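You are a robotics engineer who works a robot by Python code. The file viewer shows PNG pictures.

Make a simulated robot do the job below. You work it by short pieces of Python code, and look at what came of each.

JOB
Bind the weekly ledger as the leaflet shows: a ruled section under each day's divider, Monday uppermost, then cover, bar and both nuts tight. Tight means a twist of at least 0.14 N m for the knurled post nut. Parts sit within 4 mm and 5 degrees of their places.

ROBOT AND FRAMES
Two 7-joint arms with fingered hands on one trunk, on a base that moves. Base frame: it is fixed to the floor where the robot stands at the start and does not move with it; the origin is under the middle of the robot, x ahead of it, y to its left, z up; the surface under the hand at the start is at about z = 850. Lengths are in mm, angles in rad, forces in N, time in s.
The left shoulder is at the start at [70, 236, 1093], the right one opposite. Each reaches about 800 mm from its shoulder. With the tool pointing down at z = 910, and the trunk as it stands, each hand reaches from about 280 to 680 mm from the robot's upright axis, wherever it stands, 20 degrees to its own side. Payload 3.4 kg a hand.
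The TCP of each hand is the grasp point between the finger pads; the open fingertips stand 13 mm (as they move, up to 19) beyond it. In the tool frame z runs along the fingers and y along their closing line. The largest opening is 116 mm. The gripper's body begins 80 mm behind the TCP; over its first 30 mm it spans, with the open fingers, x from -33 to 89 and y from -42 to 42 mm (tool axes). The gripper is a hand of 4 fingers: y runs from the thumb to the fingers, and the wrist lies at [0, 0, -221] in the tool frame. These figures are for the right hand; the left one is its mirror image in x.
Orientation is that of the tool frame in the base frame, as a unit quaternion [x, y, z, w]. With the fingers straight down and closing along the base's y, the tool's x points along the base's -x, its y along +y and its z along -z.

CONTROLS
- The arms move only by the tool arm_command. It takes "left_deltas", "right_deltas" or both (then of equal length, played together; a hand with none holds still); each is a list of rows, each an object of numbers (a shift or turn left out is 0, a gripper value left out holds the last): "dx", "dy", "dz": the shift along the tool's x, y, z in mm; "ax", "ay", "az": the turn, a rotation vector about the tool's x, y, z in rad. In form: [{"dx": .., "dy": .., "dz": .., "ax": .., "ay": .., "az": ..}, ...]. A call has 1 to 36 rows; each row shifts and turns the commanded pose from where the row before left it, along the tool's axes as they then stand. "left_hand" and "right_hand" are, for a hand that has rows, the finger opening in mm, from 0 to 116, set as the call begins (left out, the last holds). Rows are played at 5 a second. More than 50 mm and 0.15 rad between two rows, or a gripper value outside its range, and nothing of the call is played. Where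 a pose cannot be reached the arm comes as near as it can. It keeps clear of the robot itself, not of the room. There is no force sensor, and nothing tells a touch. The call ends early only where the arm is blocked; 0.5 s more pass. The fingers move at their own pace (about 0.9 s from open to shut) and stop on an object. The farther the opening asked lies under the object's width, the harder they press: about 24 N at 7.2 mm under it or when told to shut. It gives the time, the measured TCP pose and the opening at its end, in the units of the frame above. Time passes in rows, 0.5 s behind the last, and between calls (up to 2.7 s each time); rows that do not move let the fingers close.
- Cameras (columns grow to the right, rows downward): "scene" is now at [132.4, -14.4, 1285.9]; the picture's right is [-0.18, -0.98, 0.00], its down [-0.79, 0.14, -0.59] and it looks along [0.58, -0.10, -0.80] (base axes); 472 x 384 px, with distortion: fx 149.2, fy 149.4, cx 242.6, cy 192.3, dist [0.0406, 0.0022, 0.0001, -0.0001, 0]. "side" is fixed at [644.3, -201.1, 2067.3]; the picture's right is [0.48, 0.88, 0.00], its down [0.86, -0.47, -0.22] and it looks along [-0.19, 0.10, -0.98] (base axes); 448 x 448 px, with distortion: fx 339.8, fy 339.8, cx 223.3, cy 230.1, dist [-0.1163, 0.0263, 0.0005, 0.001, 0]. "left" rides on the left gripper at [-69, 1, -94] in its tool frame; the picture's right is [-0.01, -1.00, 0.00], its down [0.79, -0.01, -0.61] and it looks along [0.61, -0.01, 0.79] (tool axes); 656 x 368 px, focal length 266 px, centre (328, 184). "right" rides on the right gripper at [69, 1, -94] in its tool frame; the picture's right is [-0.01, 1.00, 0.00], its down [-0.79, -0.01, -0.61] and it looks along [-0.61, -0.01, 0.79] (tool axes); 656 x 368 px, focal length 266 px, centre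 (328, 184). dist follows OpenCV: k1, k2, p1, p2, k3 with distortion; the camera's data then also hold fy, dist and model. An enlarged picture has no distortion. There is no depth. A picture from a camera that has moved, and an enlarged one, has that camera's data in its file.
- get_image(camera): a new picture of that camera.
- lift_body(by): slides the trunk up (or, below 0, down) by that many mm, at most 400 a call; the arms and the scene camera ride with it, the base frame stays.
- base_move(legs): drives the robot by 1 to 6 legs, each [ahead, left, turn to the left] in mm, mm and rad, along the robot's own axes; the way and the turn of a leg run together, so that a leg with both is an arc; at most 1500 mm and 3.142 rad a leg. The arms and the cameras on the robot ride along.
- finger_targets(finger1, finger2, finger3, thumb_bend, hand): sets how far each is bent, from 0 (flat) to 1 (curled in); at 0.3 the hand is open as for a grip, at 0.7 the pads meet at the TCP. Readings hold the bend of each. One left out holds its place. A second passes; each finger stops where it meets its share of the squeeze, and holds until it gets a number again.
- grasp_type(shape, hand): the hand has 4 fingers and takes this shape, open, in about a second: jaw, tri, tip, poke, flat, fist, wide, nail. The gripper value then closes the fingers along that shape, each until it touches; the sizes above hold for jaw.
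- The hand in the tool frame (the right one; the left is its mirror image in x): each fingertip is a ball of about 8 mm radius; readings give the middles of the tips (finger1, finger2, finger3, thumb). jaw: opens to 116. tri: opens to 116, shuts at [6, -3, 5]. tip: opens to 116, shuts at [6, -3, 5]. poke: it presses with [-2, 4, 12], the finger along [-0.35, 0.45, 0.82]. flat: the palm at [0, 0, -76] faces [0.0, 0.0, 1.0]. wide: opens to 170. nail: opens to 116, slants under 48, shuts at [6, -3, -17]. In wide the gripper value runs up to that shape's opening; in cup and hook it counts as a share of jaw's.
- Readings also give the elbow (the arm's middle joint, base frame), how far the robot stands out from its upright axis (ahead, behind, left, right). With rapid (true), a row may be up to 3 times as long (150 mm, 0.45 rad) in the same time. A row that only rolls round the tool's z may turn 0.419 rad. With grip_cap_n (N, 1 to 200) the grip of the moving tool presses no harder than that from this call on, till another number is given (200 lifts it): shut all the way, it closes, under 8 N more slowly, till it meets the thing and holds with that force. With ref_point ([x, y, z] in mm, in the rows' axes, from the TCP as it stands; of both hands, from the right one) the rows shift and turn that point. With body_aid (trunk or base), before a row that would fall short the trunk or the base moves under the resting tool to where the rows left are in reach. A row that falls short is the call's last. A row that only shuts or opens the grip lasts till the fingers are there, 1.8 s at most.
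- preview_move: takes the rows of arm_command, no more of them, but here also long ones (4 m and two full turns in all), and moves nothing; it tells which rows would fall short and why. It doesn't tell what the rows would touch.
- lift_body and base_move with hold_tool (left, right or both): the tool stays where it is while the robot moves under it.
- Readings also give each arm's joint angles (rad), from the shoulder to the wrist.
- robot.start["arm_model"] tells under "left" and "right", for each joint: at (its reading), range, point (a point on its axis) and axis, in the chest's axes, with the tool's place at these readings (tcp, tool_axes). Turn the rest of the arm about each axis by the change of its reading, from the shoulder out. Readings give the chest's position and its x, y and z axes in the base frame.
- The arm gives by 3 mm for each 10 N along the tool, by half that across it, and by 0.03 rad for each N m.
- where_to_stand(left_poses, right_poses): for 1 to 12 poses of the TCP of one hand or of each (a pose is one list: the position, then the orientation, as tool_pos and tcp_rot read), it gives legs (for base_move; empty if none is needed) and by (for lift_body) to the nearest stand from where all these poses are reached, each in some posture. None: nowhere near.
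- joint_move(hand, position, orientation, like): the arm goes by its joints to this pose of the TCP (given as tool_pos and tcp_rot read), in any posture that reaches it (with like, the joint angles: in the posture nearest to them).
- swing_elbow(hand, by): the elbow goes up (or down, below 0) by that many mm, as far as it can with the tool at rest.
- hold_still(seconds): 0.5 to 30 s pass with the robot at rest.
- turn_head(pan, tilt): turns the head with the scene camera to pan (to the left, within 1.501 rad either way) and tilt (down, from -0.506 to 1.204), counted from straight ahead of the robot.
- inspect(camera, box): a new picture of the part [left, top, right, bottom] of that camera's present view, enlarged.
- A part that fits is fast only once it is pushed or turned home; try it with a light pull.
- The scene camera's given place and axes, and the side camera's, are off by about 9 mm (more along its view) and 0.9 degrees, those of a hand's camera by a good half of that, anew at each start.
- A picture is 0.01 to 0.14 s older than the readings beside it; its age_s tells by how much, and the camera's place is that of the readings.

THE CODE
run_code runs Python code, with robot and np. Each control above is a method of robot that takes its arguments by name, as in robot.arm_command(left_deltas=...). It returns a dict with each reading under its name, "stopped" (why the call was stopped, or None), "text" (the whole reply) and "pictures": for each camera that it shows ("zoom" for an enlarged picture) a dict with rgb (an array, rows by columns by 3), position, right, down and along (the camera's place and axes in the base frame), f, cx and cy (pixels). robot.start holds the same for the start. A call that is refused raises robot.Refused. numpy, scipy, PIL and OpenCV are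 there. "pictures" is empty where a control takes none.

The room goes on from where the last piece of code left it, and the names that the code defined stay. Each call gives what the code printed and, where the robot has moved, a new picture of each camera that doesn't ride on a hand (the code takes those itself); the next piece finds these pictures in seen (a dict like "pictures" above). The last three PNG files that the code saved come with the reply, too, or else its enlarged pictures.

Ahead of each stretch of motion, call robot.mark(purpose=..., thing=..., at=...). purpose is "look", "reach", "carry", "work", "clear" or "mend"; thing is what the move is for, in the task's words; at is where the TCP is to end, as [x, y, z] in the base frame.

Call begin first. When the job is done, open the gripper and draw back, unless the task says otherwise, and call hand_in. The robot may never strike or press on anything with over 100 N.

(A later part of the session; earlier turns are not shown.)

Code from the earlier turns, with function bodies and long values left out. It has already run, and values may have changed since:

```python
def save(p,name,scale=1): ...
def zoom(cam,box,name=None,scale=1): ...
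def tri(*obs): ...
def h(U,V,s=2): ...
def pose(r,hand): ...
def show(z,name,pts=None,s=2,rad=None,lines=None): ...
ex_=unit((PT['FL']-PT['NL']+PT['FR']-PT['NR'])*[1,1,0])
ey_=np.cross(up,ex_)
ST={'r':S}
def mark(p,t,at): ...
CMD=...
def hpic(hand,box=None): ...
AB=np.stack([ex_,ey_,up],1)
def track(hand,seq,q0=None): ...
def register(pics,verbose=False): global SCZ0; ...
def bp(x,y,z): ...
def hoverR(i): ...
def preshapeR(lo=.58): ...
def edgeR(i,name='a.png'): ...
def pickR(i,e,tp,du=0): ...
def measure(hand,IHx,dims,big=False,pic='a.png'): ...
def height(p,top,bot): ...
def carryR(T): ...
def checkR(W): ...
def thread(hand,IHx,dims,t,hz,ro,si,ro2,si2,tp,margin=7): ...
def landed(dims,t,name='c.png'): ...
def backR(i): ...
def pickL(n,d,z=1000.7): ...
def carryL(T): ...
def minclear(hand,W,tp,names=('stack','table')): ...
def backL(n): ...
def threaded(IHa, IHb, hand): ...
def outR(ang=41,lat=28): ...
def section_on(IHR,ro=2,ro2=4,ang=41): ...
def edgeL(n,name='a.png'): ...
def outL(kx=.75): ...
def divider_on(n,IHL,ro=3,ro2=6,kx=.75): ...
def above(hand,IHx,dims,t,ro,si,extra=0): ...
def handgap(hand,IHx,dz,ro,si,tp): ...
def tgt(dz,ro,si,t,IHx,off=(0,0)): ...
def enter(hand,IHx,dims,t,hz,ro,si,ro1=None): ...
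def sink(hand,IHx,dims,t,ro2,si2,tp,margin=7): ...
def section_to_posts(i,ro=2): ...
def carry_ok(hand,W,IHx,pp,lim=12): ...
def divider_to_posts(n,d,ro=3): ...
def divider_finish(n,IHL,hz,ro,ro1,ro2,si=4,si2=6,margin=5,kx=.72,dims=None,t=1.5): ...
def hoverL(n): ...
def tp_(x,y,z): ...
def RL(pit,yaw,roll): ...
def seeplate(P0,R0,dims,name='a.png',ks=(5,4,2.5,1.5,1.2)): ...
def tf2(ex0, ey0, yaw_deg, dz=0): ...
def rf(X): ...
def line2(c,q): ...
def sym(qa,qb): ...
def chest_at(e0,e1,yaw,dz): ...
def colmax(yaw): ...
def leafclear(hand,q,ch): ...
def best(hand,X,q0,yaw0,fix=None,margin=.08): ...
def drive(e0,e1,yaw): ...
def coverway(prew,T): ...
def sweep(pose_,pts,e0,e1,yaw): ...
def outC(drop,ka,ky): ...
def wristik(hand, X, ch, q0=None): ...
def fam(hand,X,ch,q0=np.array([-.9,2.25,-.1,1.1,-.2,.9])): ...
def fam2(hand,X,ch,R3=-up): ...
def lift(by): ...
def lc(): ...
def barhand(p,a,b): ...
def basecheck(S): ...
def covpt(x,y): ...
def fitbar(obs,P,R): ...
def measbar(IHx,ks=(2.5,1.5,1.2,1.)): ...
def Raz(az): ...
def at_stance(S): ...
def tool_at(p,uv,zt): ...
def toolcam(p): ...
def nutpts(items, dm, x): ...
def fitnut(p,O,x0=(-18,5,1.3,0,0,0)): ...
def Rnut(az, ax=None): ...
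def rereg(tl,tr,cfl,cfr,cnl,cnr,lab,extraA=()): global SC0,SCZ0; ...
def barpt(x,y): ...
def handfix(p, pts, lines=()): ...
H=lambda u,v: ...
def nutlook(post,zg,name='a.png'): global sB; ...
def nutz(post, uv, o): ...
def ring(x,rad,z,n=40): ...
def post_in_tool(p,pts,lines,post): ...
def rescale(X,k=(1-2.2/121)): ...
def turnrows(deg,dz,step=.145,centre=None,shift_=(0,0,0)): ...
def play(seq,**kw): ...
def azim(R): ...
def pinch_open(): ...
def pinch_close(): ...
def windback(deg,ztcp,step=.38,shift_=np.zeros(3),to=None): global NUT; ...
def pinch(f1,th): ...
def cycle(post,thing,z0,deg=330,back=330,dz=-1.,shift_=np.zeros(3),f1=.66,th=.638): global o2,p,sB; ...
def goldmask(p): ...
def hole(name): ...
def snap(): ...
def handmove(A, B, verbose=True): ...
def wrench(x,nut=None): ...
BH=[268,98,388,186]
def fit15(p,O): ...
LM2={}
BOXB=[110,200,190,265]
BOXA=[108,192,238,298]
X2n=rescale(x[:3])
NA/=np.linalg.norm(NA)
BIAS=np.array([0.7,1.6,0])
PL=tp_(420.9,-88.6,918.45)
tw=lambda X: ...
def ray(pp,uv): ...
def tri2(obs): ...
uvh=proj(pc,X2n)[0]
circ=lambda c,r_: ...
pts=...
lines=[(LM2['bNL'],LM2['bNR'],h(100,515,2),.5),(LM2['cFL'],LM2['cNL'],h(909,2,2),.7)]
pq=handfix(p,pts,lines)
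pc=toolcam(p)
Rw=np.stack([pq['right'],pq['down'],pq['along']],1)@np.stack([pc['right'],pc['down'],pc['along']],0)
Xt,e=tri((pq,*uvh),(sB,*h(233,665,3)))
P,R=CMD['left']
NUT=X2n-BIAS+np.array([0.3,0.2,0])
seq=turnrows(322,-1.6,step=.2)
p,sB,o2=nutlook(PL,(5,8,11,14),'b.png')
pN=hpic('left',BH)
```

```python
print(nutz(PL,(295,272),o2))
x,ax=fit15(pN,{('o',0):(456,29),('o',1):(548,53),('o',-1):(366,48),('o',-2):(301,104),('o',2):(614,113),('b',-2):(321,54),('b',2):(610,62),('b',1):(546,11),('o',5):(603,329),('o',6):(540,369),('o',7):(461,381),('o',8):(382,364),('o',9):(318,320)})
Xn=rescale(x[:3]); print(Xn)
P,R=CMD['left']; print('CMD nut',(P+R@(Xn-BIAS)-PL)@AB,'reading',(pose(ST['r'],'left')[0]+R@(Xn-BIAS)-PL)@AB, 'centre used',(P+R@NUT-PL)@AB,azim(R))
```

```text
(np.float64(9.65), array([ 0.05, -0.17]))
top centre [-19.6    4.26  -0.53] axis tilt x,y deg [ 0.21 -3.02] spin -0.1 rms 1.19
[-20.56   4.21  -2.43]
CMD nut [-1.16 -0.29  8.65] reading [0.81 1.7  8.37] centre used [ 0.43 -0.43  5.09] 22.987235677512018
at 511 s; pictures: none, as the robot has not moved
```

```python
P,R=CMD['left']; NUT=(np.r_[(PL-0.4*ex_-0.35*ey_)[:2],PL[2]+8.65]-P)@R; N0=NUT.copy()
seq=windback(308.6,927.4,to=np.array([-19.2,1.6,.5])); Q=track('left',seq); print(len(seq),Q[-1].round(2))
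mark('work','second nut',seq[-1][0])
pinch(.56,.56)
play(seq,rapid=True)
pN=hpic('left',BH); save(pN,'a.png',1.5)
```

```text
16 [-0.54  2.38 -0.01  2.1  -1.14  0.71  2.67]
[-19.9, 28.1, 4.7] [-19.5, -27.8, 5.2] [0.56, 0.56, 0.56, 0.56] off [ 1.13  0.48 -0.58]
left t=515.5 P=[ 397.1 -210.6  926.8] open=41.7 q=[-0.53  2.34 -0.01  2.1  -1.17  0.73  2.68] elbow=[ 433.3   -1.  1367.7] chest=[ -31.1   70.  1217.5] err=[ 1.59  1.29 -0.6 ] [0.75 1.85 1.74] mrad
[[-19.9, 28.1, 4.7], [18.6, 28.2, 4.2], [18.8, -28.0, 4.1], [-19.5, -27.8, 5.2]] [0.56, 0.56, 0.56, 0.56]
at 515 s; pictures: scene, side, a.png
```

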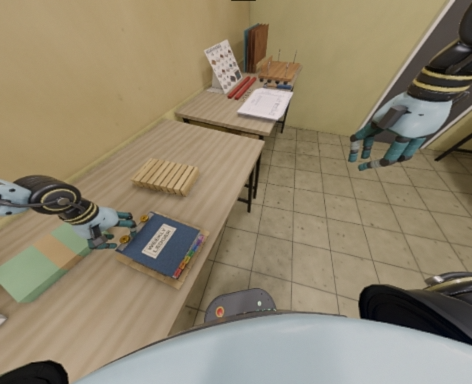

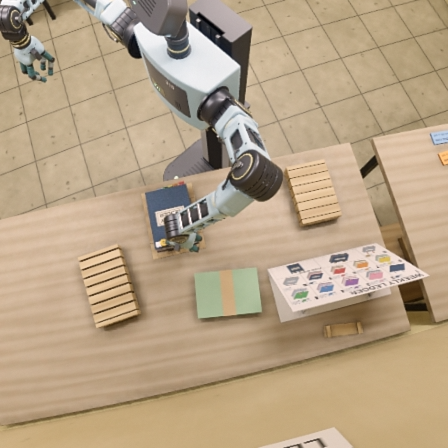

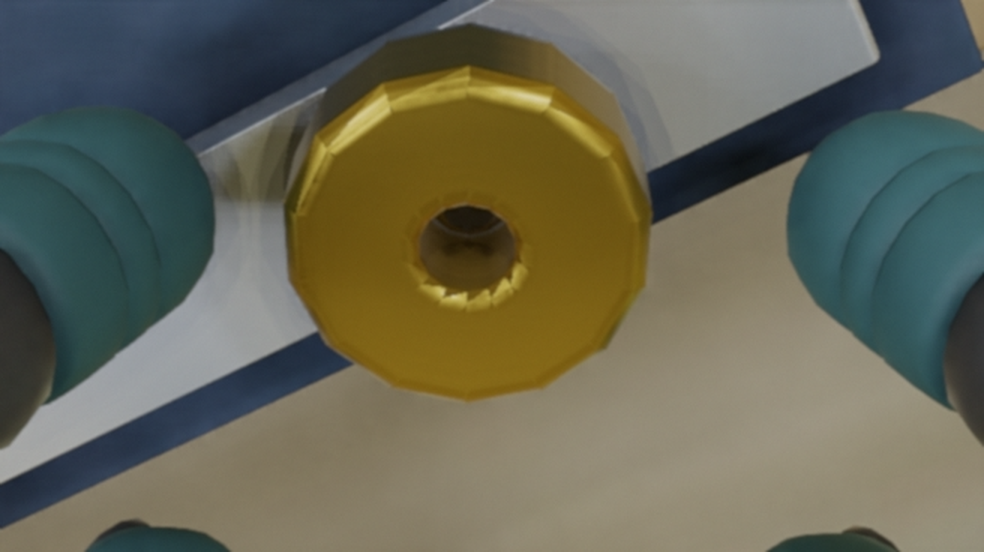

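```python
x,ax=fit15(pN,{('o',0):(469,65),('o',1):(555,87),('o',-1):(384,84),('o',-2):(316,137),('b',0):(471,23),('b',1):(553,43),('b',-1):(389,42),('b',2):(616,93),('o',3):(652,214),('o',4):(645,288),('o',5):(607,349),('o',6):(544,388),('o',7):(468,403),('o',8):(393,387),('o',10):(291,285),('o',11):(285,211)})
Xn=rescale(x[:3]); print(Xn-BIAS,NUT)
P,R=CMD['left']; print((P+R@NUT-PL)@AB,(P+R@(Xn-BIAS)-PL)@AB)
seq=turnrows(334.3,-1.,step=.22); print(len(seq),track('left',seq)[-1].round(2))
```

```text
top centre [-16.36   3.51   1.49] axis tilt x,y deg [ 0.05 -0.25] spin 0.5 rms 1.0
[-18.08   1.88  -0.44] [-19.2   1.6   0.5]
[-0.4  -0.35  8.45] [ 0.45 -1.13  9.39]
28 [-0.61  1.89  0.27  2.13 -1.56  1.13 -3.  ]
at 515 s; pictures: none, as the robot has not moved
```

```python
NUT=np.array([-18.4,1.8,-.4])
pinch(.67,.64)
seq=turnrows(325,-.8,step=.22); mark('work','second nut',seq[-1][0]); play(seq,rapid=True)
p,sB,o2=nutlook(PL,(5,8,11,14),'b.png')
pN=hpic('left',BH); save(pN,'c.png',1.5); TOT=322+325
```

```text
[-18.8, 20.0, 6.5] [-18.1, -16.6, 5.1] [0.61, 0.56, 0.56, 0.64] off [-0.11  1.19  0.5 ]
left t=522.6 P=[ 399.9 -200.8  928.1] open=22.1 q=[-0.52  1.96  0.14  2.13 -1.48  1.06 -2.9 ] elbow=[ 477.5   56.  1295.3] chest=[ -31.1   71.9 1218.1] err=[0.4  0.71 1.5 ] [ 1.99 -0.16 -2.44] mrad
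[[-18.8, 20.0, 6.5], [18.6, 28.2, 4.2], [18.8, -28.0, 4.1], [-19.0, -17.3, 5.1]] [0.61, 0.56, 0.56, 0.64]
at 523 s; pictures: scene, side, b.png, c.png
```

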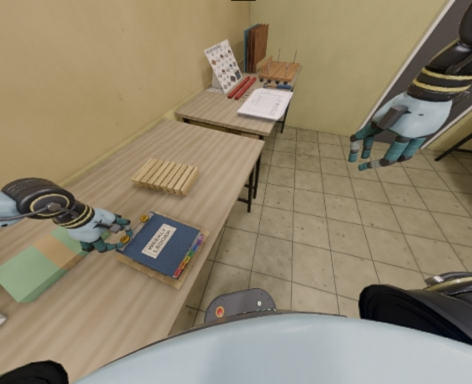

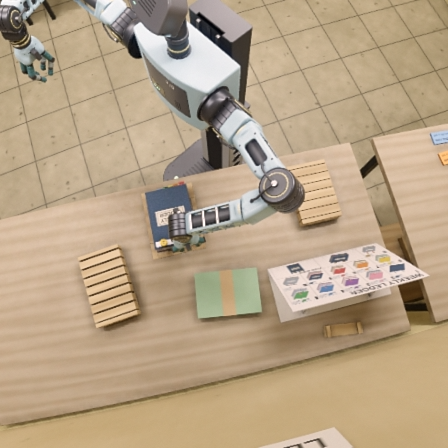

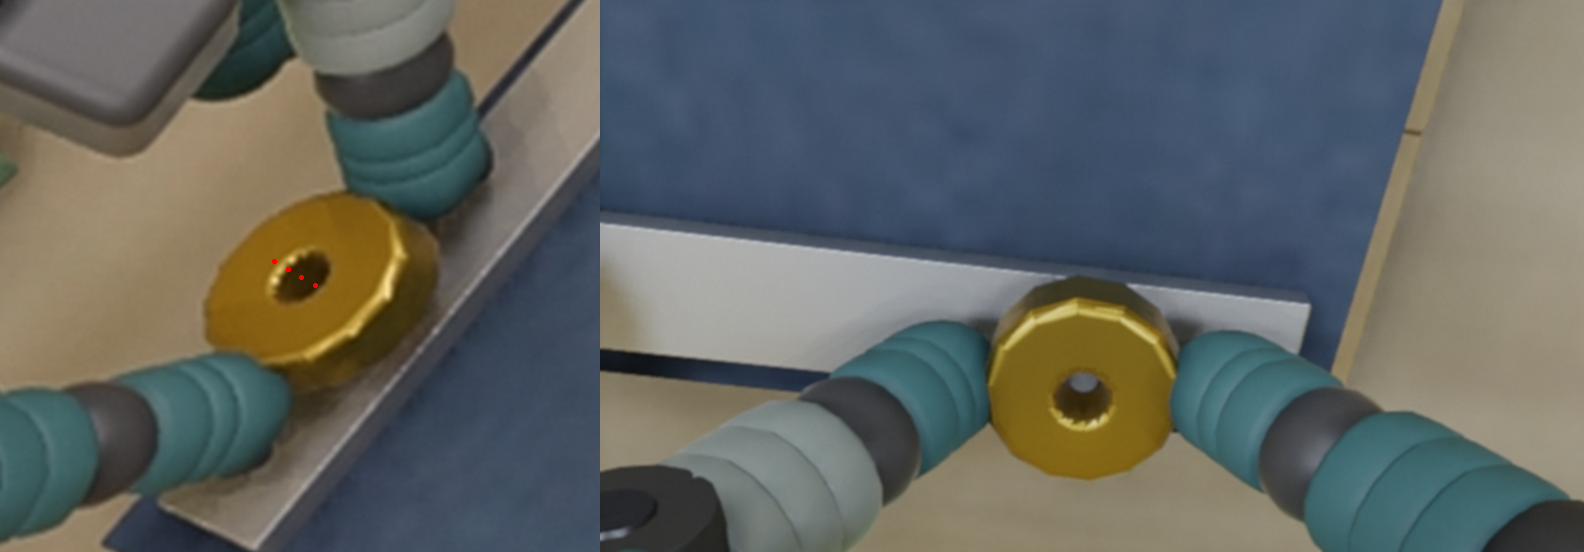

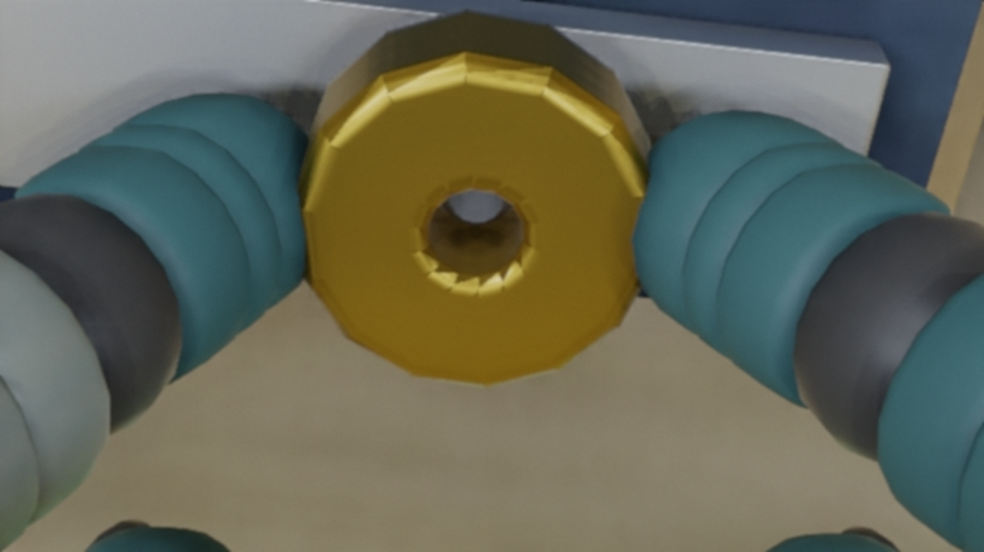

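```python
print(nutz(PL,(300,276),o2))
x,ax=fit15(pN,{('o',0):(465,51),('o',1):(553,67),('o',-1):(382,75),('o',-2):(321,133),('b',0):(467,11),('b',1):(550,25),('b',-1):(387,33),('b',2):(616,72),('b',-2):(326,87),('o',5):(619,325),('o',6):(560,368),('o',7):(486,386),('o',8):(410,374),('o',9):(347,338)})
Xn=rescale(x[:3]); print(Xn-BIAS,NUT)
P,R=CMD['left']; print((P+R@NUT-PL)@AB,(P+R@(Xn-BIAS)-PL)@AB,P[2])
def regrip(back,ztcp,to=(-19.0,1.7,0.),shift_=np.zeros(3),thing='second nut'):
    global pN
    seq=windback(back,ztcp,to=np.array(to),shift_=shift_); mark('work',thing,seq[-1][0])
    pinch(.56,.56); play(seq,rapid=True); pN=hpic('left',BH); save(pN,'a.png',1.5)
def stroke(deg,dz,thing='second nut',step=.22):
    global p,sB,o2,pN,TOT
    seq=turnrows(deg,dz,step=step); mark('work',thing,seq[-1][0]); play(seq,rapid=True); TOT+=deg
    p,sB,o2=nutlook(PL,(5,8,11,14),'b.png'); pN=hpic('left',BH); save(pN,'c.png',1.5); print('total',TOT)
regrip(337,926.0)
pinch(.67,.64)
stroke(330,-1.1)
```

```text
(np.float64(8.45), array([ 0.02, -0.05]))
top centre [-16.54   2.94   3.73] axis tilt x,y deg [0.71 0.5 ] spin -3.0 rms 1.16
[-18.26   1.32   1.76] [-18.4   1.8  -0.4]
[ 0.21 -0.91  8.55] [ 0.29 -0.41  6.39] 926.6
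[-18.6, 29.2, 5.4] [-19.2, -29.2, 5.0] [0.56, 0.56, 0.56, 0.56] off [0.6  1.21 1.4 ]
left t=527.5 P=[ 399.5 -207.8  928.3] open=41.5 q=[-0.52  2.34 -0.03  2.1  -1.16  0.73  2.88] elbow=[ 437.6    1.3 1370.6] chest=[ -31.1   71.6 1218.6] err=[1.46 1.23 2.3 ] [ 1.92 -0.55  3.69] mrad
[[-18.8, 27.8, 4.9], [18.6, 28.2, 4.2], [18.8, -28.0, 4.1], [-19.2, -29.2, 5.0]] [0.56, 0.56, 0.56, 0.56]
[-18.7, 19.4, 7.1] [-17.9, -16.6, 4.9] [0.61, 0.56, 0.56, 0.64] off [1.06 1.03 2.  ]
left t=534.9 P=[ 401.3 -198.4  926.4] open=22.2 q=[-0.5   1.95  0.12  2.13 -1.49  1.06 -2.78] elbow=[ 477.2   61.8 1293.1] chest=[ -31.1   72.  1218.6] err=[1.2  0.98 1.5 ] [ 3.96 -2.07 -0.48] mrad
[[-18.7, 19.4, 7.1], [18.6, 28.2, 4.2], [18.8, -28.0, 4.1], [-19.4, -17.3, 3.9]] [0.61, 0.56, 0.56, 0.64]
total 977
at 535 s; pictures: scene, side, a.png, b.png, c.png
```

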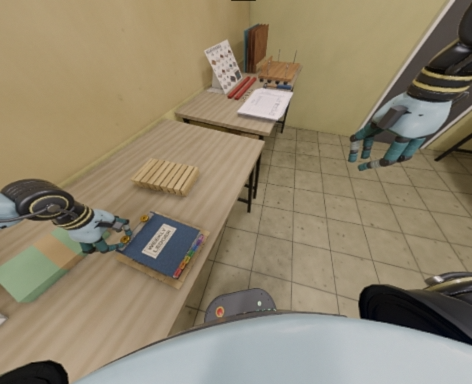

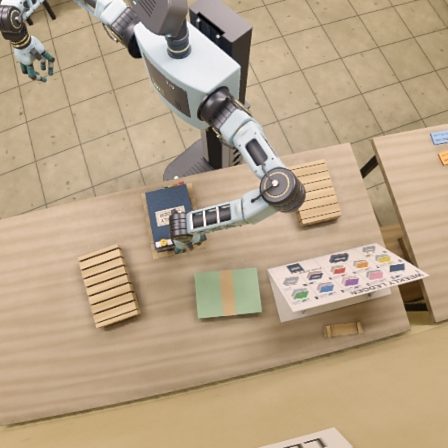

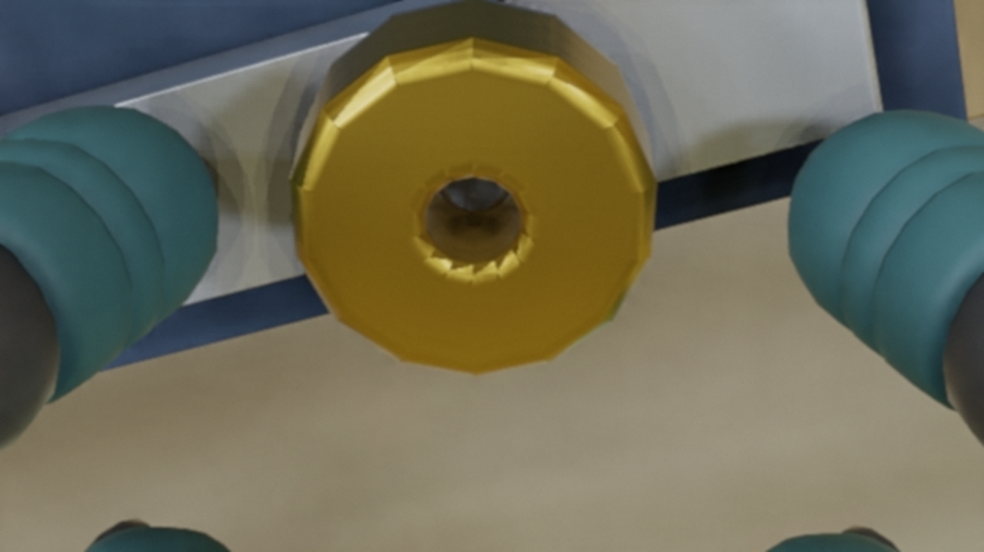

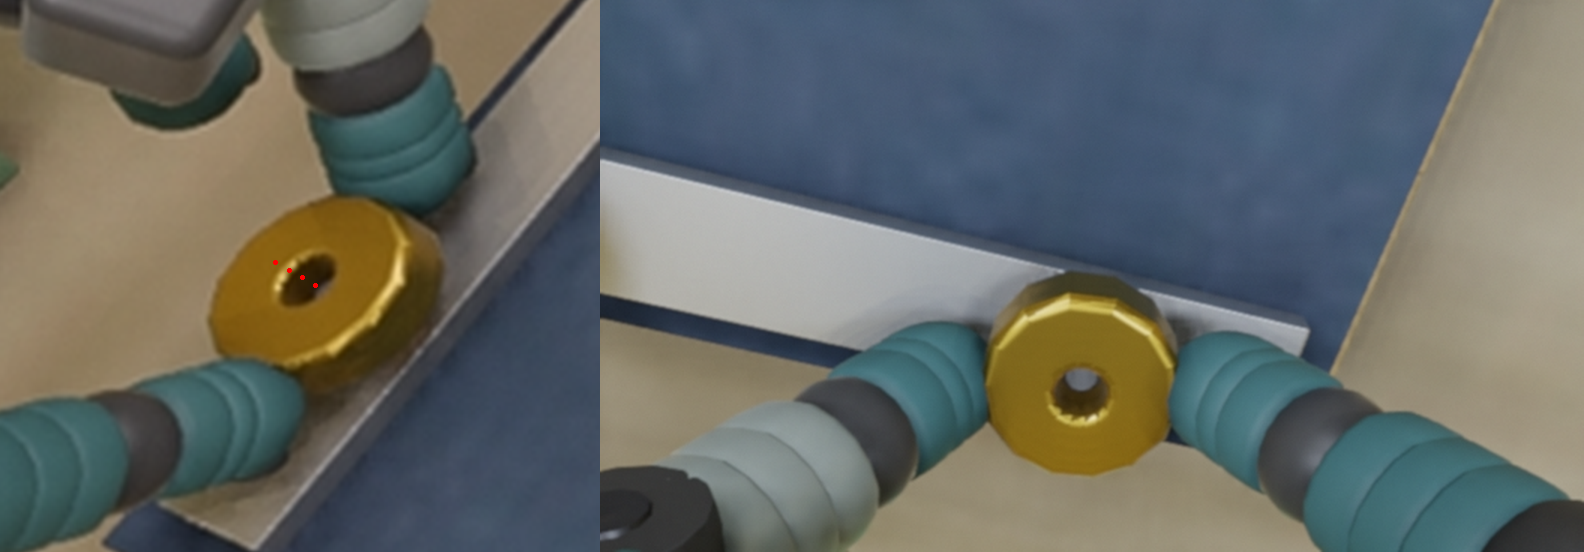

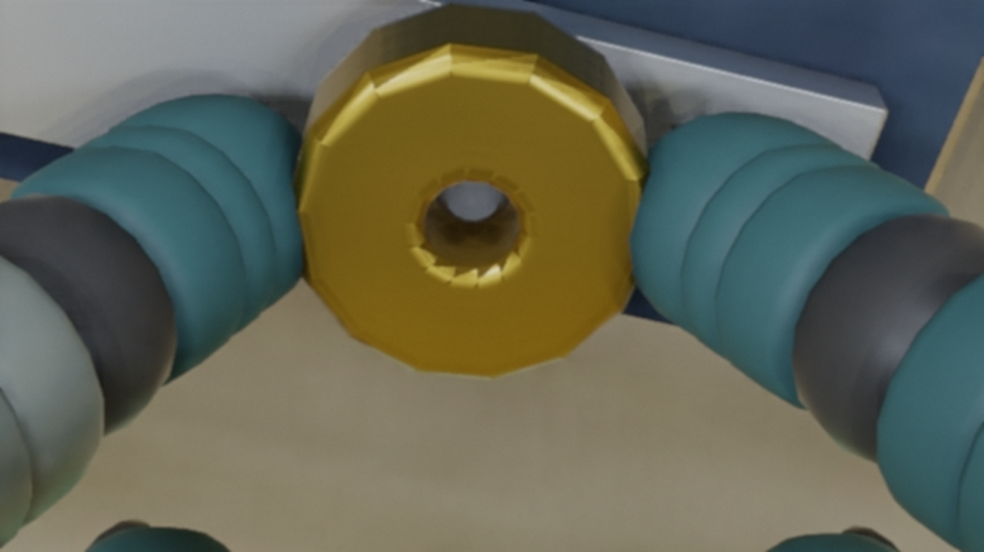

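```python
print(nutz(PL,(306,279),o2))
x,ax=fit15(pN,{('o',0):(448,43),('o',1):(537,54),('o',-1):(368,71),('o',2):(608,99),('b',0):(452,4),('b',1):(536,13),('b',-1):(373,31),('b',-2):(317,89),('o',5):(622,312),('o',6):(566,357),('o',7):(494,378),('o',8):(417,371),('o',9):(352,339)})
Xn=rescale(x[:3]); print(Xn-BIAS,NUT)
regrip(308.6-np.degrees(x[5]),924.0)
pinch(.67,.64)
stroke(322,-1.2)
```

```text
(np.float64(7.3), array([ 0.03, -0.11]))
top centre [-17.1    3.2    3.91] axis tilt x,y deg [1.24 0.68] spin -6.6 rms 1.1
[-18.81   1.57   1.94] [-19.    1.7   0. ]
[-18.8, 28.2, 5.2] [-18.9, -29.7, 5.3] [0.56, 0.56, 0.56, 0.56] off [1.4  0.88 1.3 ]
left t=539.8 P=[ 397.5 -210.7  927. ] open=42.1 q=[-0.54  2.27  0.03  2.09 -1.24  0.79  2.65] elbow=[ 444.7    9.9 1352.6] chest=[ -31.1   71.6 1218.6] err=[2.24 2.39 3.  ] [-0.24  4.47 -1.1 ] mrad
[[-18.8, 28.2, 5.2], [18.6, 28.2, 4.2], [18.8, -28.0, 4.1], [-19.5, -28.9, 4.6]] [0.56, 0.56, 0.56, 0.56]
[-19.7, 21.4, 6.7] [-18.9, -17.4, 4.9] [0.61, 0.56, 0.56, 0.63] off [ 1.64 -0.31  1.7 ]
left t=547.1 P=[ 399.9 -199.4  924.6] open=22.2 q=[-0.52  1.95  0.14  2.13 -1.5   1.06 -2.89] elbow=[ 476.    57.7 1292.1] chest=[ -32.1   70.8 1218.7] err=[-0.18  2.24  1.8 ] [-0.16 -1.99  2.33] mrad
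[[-19.7, 21.4, 6.7], [18.6, 28.2, 4.2], [18.8, -28.0, 4.1], [-18.2, -16.1, 5.3]] [0.61, 0.56, 0.56, 0.65]
total 1299
at 547 s; pictures: scene, side, a.png, b.png, c.png
```

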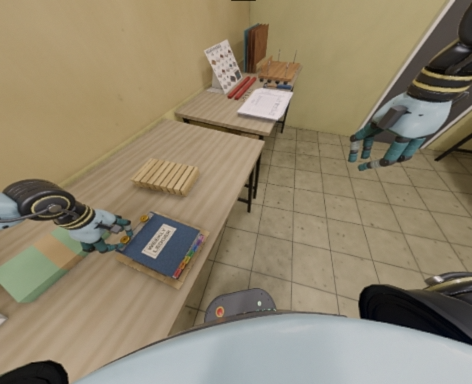

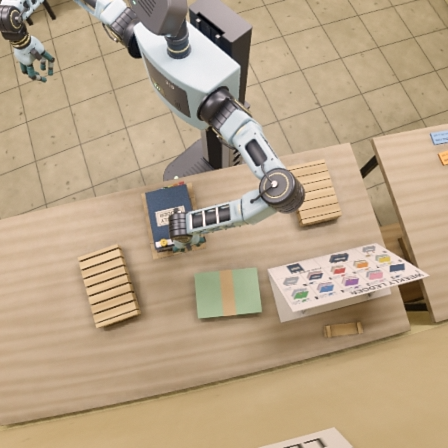

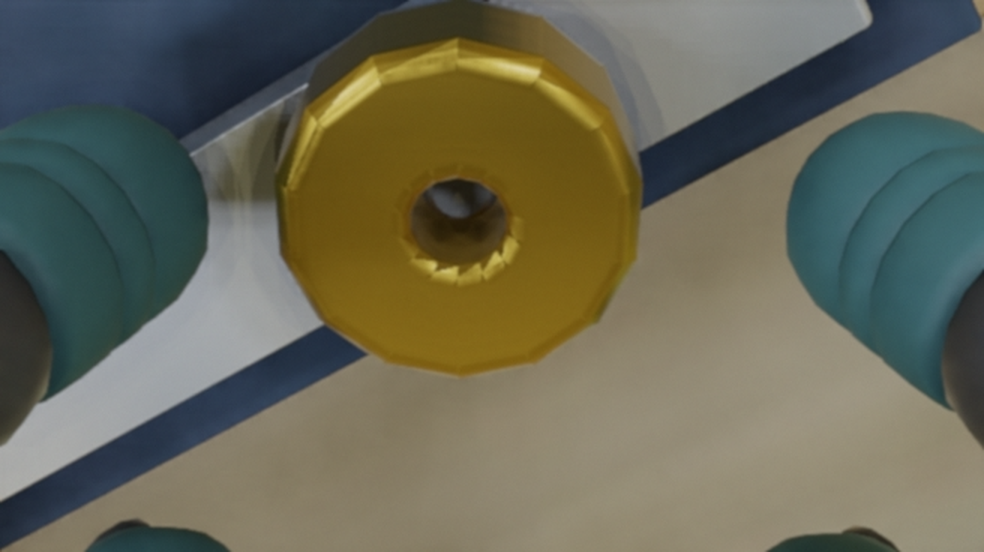

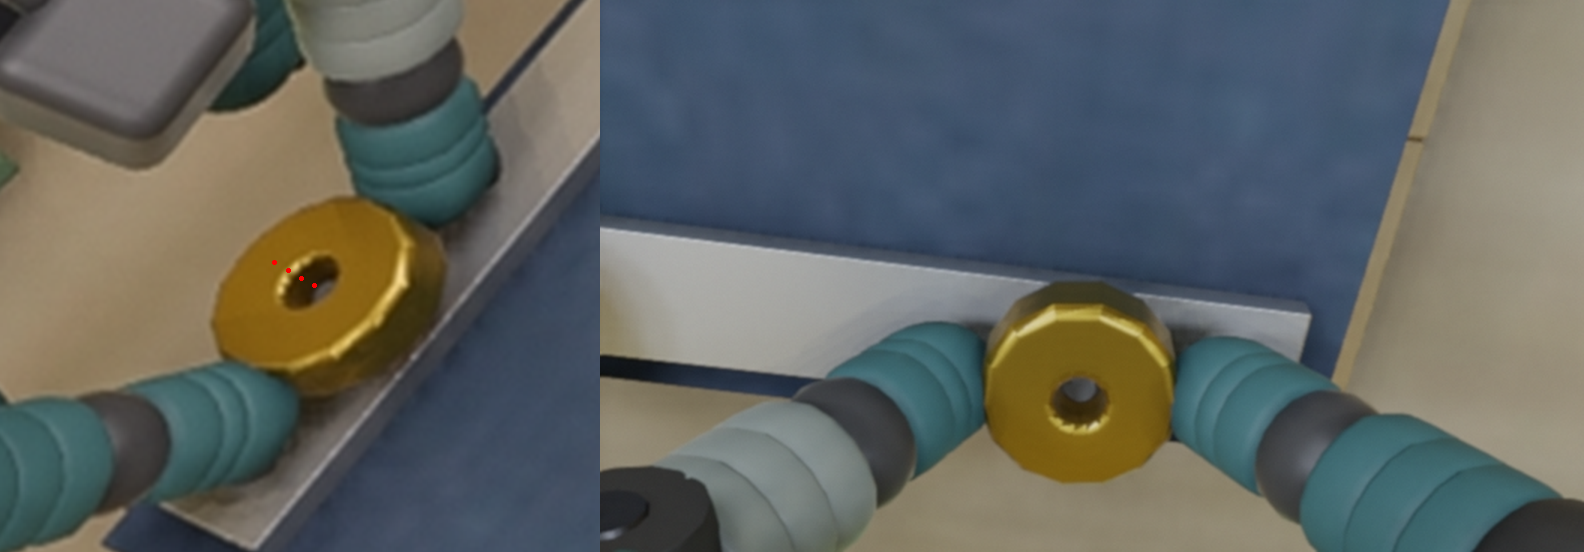

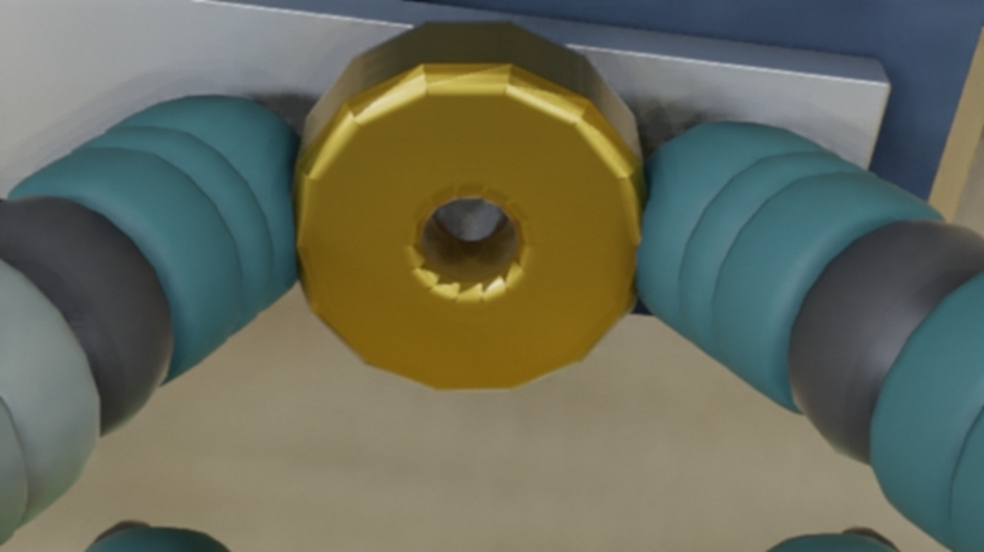

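```python
print(nutz(PL,(309,282),o2))
x,ax=fit15(pN,{('o',0):(422,63),('o',1):(511,63),('o',-1):(346,103),('o',2):(589,100),('b',0):(426,22),('b',1):(511,22),('b',-1):(353,60),('b',2):(587,58),('o',5):(631,308),('o',6):(582,360),('o',7):(513,389),('o',8):(436,389),('o',9):(364,362)})
Xn=rescale(x[:3]); print(Xn-BIAS,NUT)
regrip(308.6-np.degrees(x[5]),922.6,to=(-19.2,1.2,0.))
pinch(.675,.64)
stroke(250,-.8)
```

```text
(np.float64(6.35), array([ 0.02, -0.05]))
top centre [-16.18   3.41   3.35] axis tilt x,y deg [ 0.6  -0.21] spin -13.7 rms 1.06
[-17.9    1.78   1.38] [-19.    1.7   0. ]
[-19.1, 27.8, 5.3] [-19.0, -28.3, 5.0] [0.56, 0.56, 0.56, 0.56] off [0.12 2.44 2.1 ]
left t=552.0 P=[ 396.7 -211.8  927.2] open=41.4 q=[-0.54  2.28  0.03  2.1  -1.23  0.79  2.67] elbow=[ 441.4    9.4 1355.8] chest=[ -32.    70.4 1217.7] err=[1.6 1.7 4.6] [2.63 1.05 5.81] mrad
[[-19.1, 27.8, 5.3], [18.6, 28.2, 4.2], [18.8, -28.0, 4.1], [-18.7, -27.8, 4.8]] [0.56, 0.56, 0.56, 0.56]
[-18.7, 20.3, 7.2] [-17.9, -17.3, 6.1] [0.61, 0.56, 0.56, 0.64] off [1.  1.9 4.3]
left t=558.0 P=[ 389.2 -181.5  923.8] open=21.8 q=[-0.4   1.94  0.01  2.21 -1.52  1.05 -1.59] elbow=[ 477.1   72.5 1296.1] chest=[ -31.9   72.4 1218.4] err=[0.61 1.16 2.  ] [6.15 1.45 1.39] mrad
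[[-18.9, 18.6, 7.2], [18.6, 28.2, 4.2], [18.8, -28.0, 4.1], [-18.5, -18.1, 4.2]] [0.62, 0.56, 0.56, 0.62]
total 1549
at 558 s; pictures: scene, side, a.png, b.png, c.png
```

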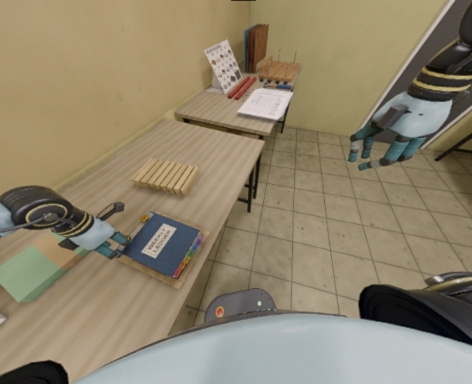

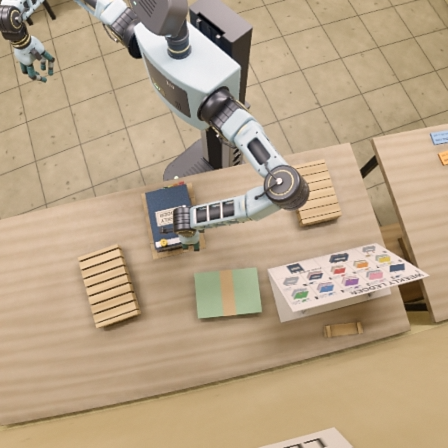

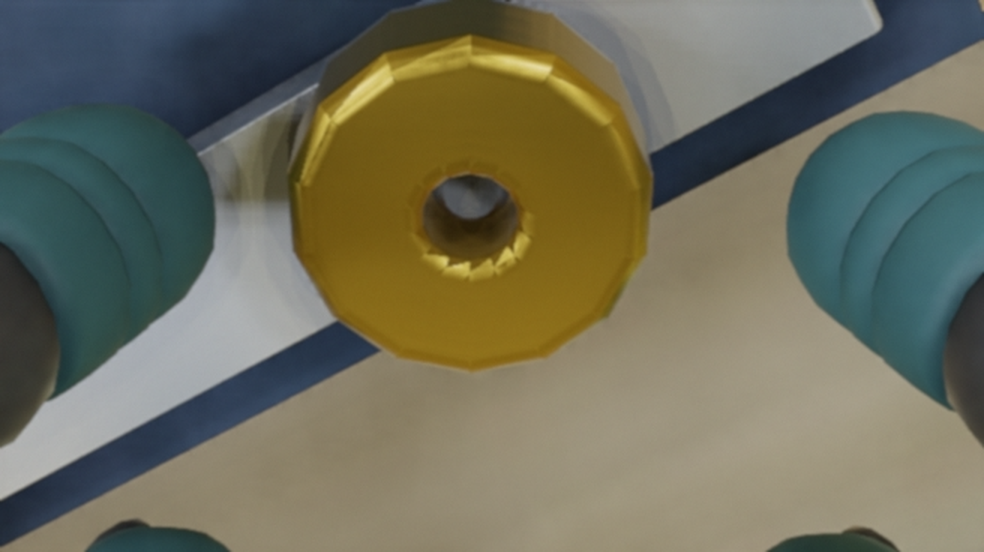

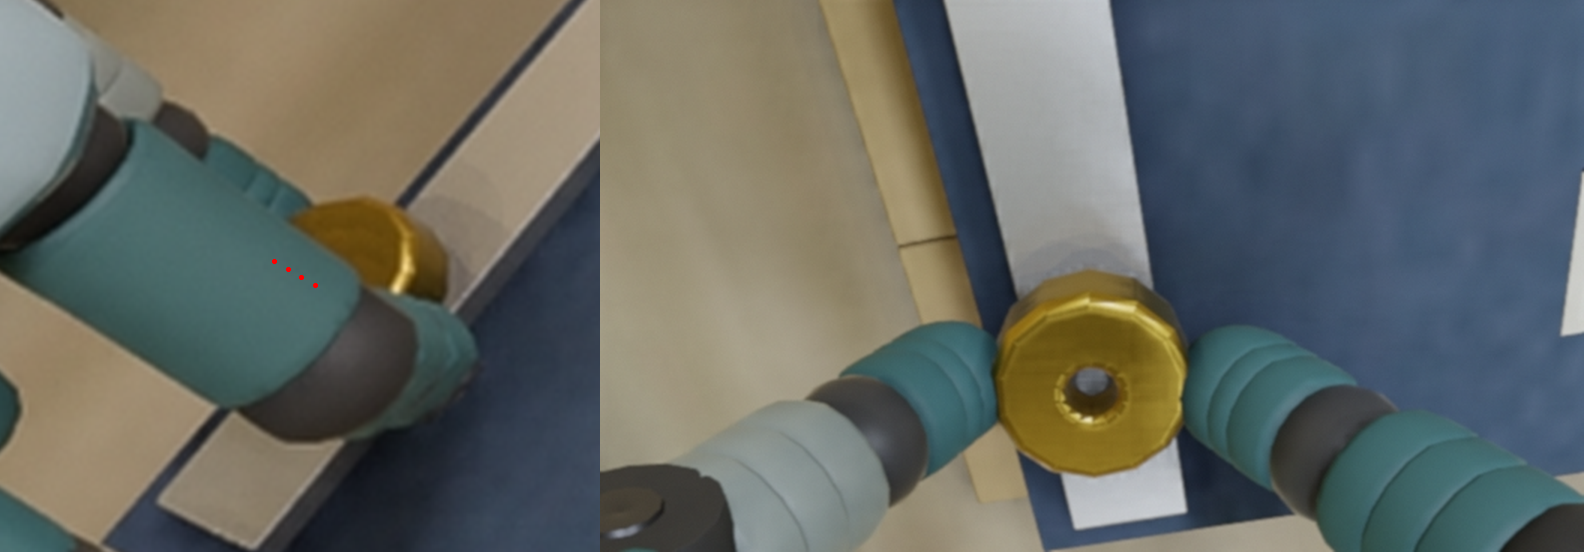

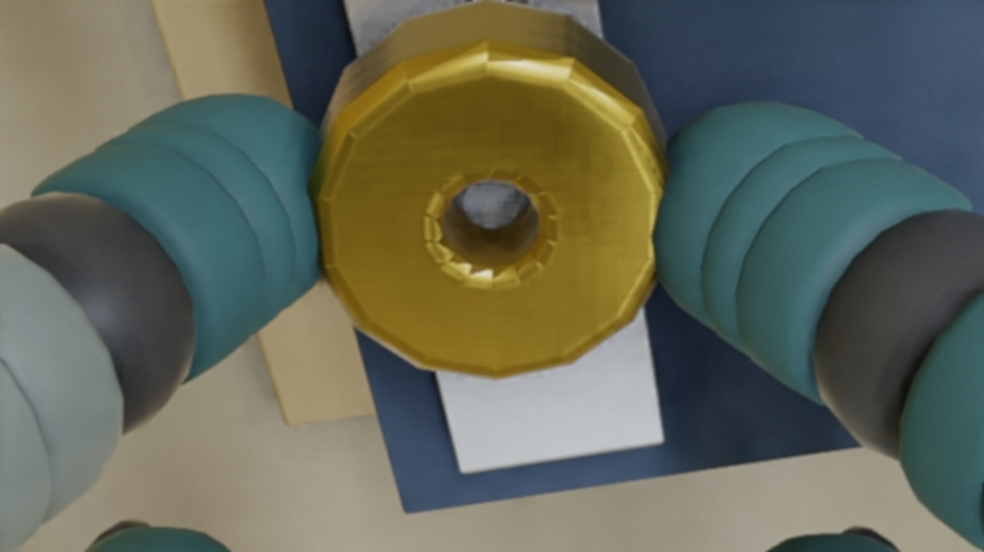

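```python
x,ax=fit15(pN,{('o',0):(487,40),('o',1):(574,58),('o',-1):(404,62),('o',2):(638,110),('b',0):(488,1),('b',1):(569,17),('b',-1):(409,21),('b',2):(634,65),('b',-2):(347,71),('o',5):(630,321),('o',6):(573,362),('o',7):(498,379),('o',8):(421,366),('o',9):(357,327)})
Xn=rescale(x[:3]); print(Xn-BIAS,NUT)
NUT=np.array([-19.1,0.8,1.5])
stroke(36,-1.0,step=.14)
```

```text
top centre [-17.34   1.8    3.67] axis tilt x,y deg [ 1.05 -0.04] spin -1.6 rms 0.8
[-19.04   0.2    1.71] [-19.2   1.2   0. ]
left t=560.1 P=[ 398.9 -188.6  925.1] open=21.8 q=[-0.43  1.93  0.06  2.17 -1.51  1.07 -2.25] elbow=[ 478.5   68.8 1292.8] chest=[ -31.9   72.2 1218.4] err=[1.57 2.01 4.3 ] [ 2.42 -1.47  7.1 ] mrad
[[-18.6, 19.7, 7.0], [18.6, 28.2, 4.2], [18.8, -28.0, 4.1], [-18.4, -17.0, 5.5]] [0.61, 0.56, 0.56, 0.65]
total 1585
at 560 s; pictures: scene, side, b.png, c.png
```

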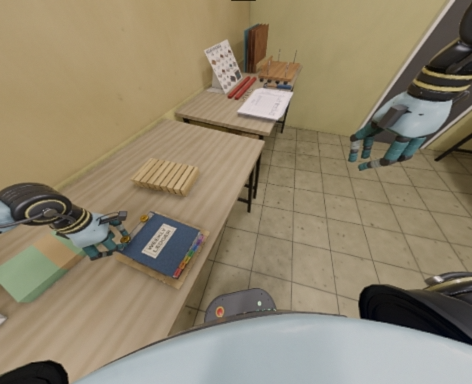

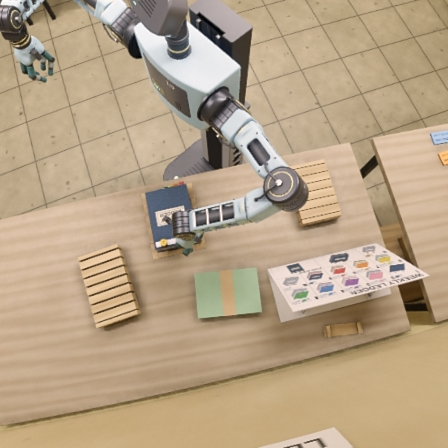

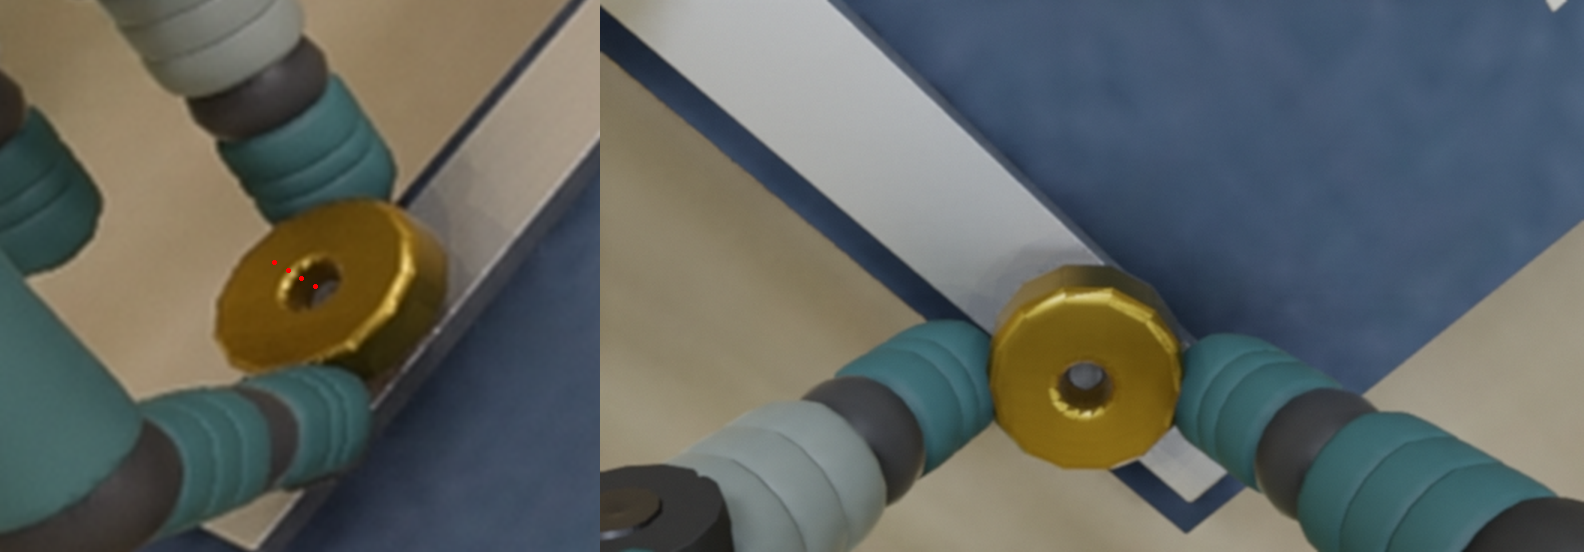

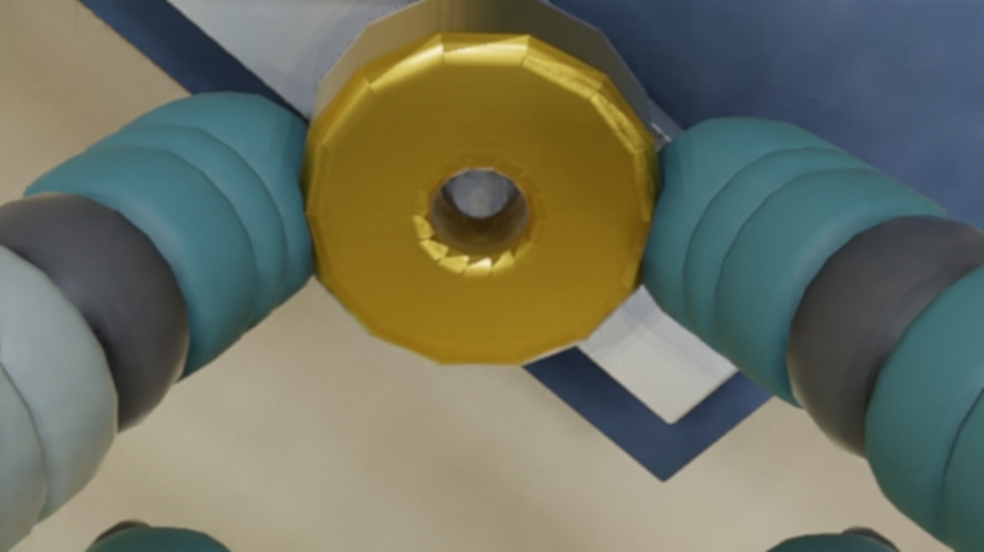

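```python
print(nutz(PL,(310,283),o2))
x,ax=fit15(pN,{('o',0):(441,32),('o',1):(528,35),('o',-1):(363,69),('o',2):(605,74),('b',-1):(369,25),('b',2):(602,31),('b',-2):(320,85),('o',5):(639,285),('o',6):(588,338),('o',7):(518,365),('o',8):(441,364),('o',9):(372,335)})
Xn=rescale(x[:3]); print(Xn-BIAS,NUT)
NUT=np.array([-19.7,0.9,1.5])
stroke(16,-.3,step=.08)
```

```text
(np.float64(6.2), array([-0.02, -0.01]))
top centre [-18.17   2.58   3.74] axis tilt x,y deg [0.29 0.17] spin -11.9 rms 0.75
[-19.86   0.96   1.77] [-19.1   0.8   1.5]
left t=561.7 P=[ 402.3 -194.7  923.8] open=22.5 q=[-0.47  1.93  0.1   2.15 -1.51  1.06 -2.53] elbow=[ 480.1   61.7 1293.4] chest=[ -31.3   71.6 1217.5] err=[2.91 1.   3.3 ] [-1.59 -4.18  8.03] mrad
[[-17.9, 18.6, 6.7], [18.6, 28.2, 4.2], [18.8, -28.0, 4.1], [-18.8, -18.1, 4.6]] [0.62, 0.56, 0.56, 0.62]
total 1601
at 562 s; pictures: scene, side, b.png, c.png
```

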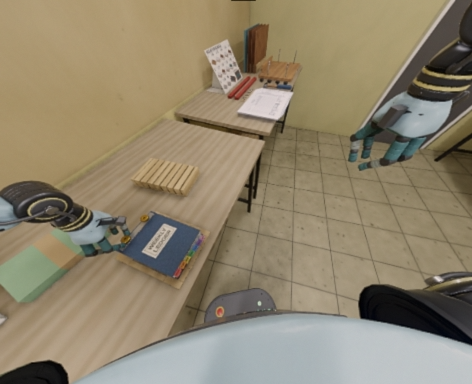

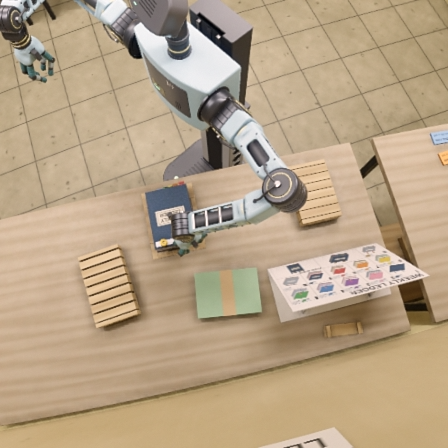

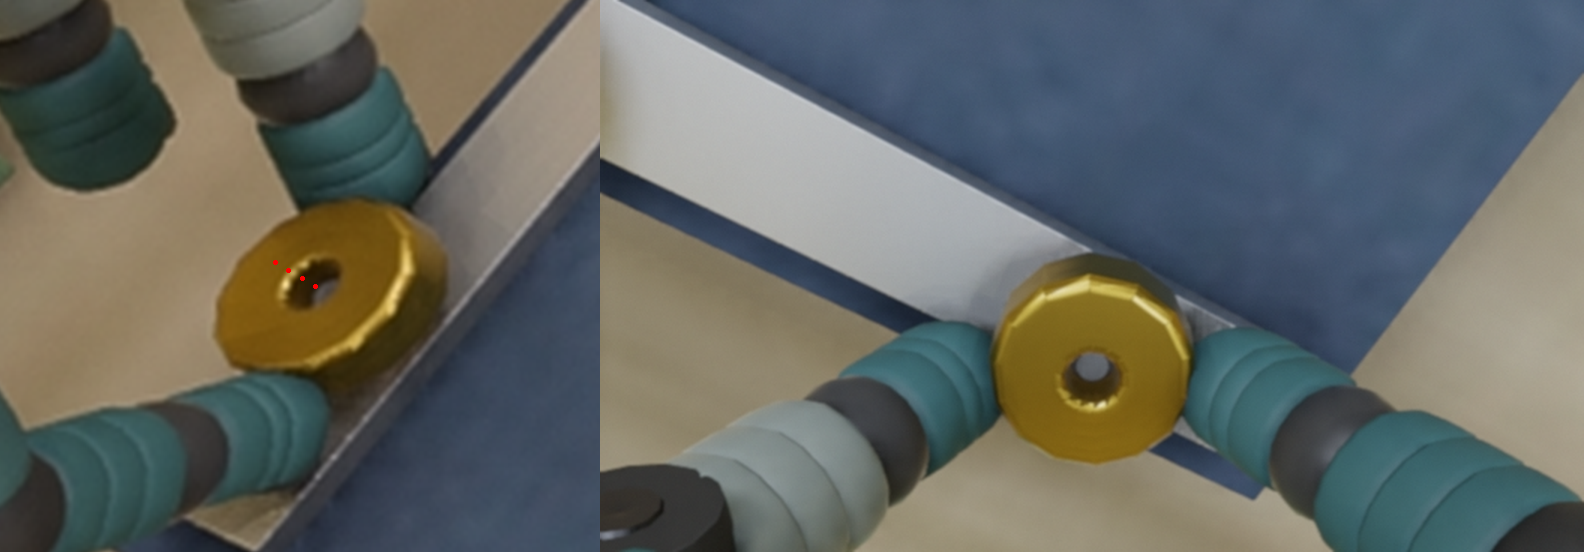

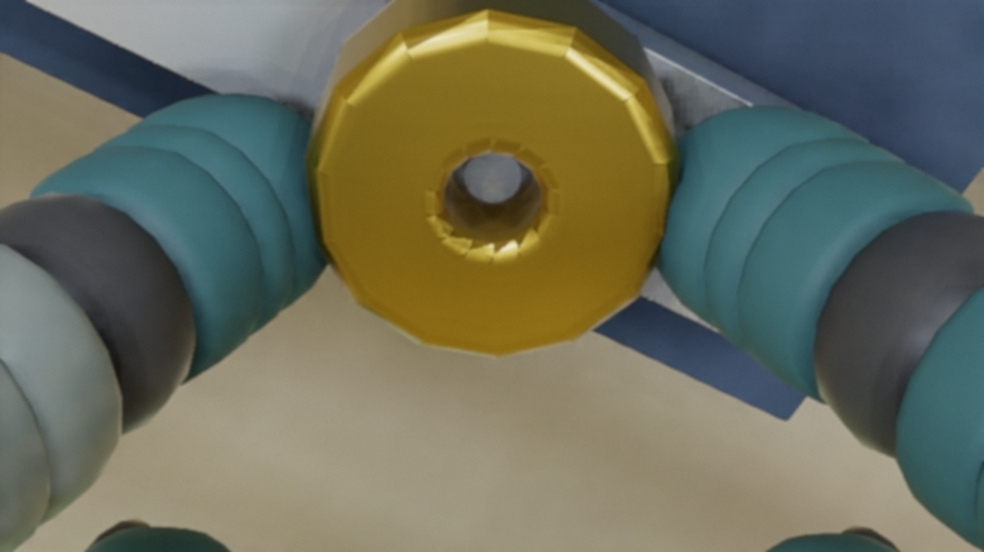

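```python
pF=hpic('left'); save(pF,'a.png',2)
```

```text
at 562 s; pictures: a.png
```

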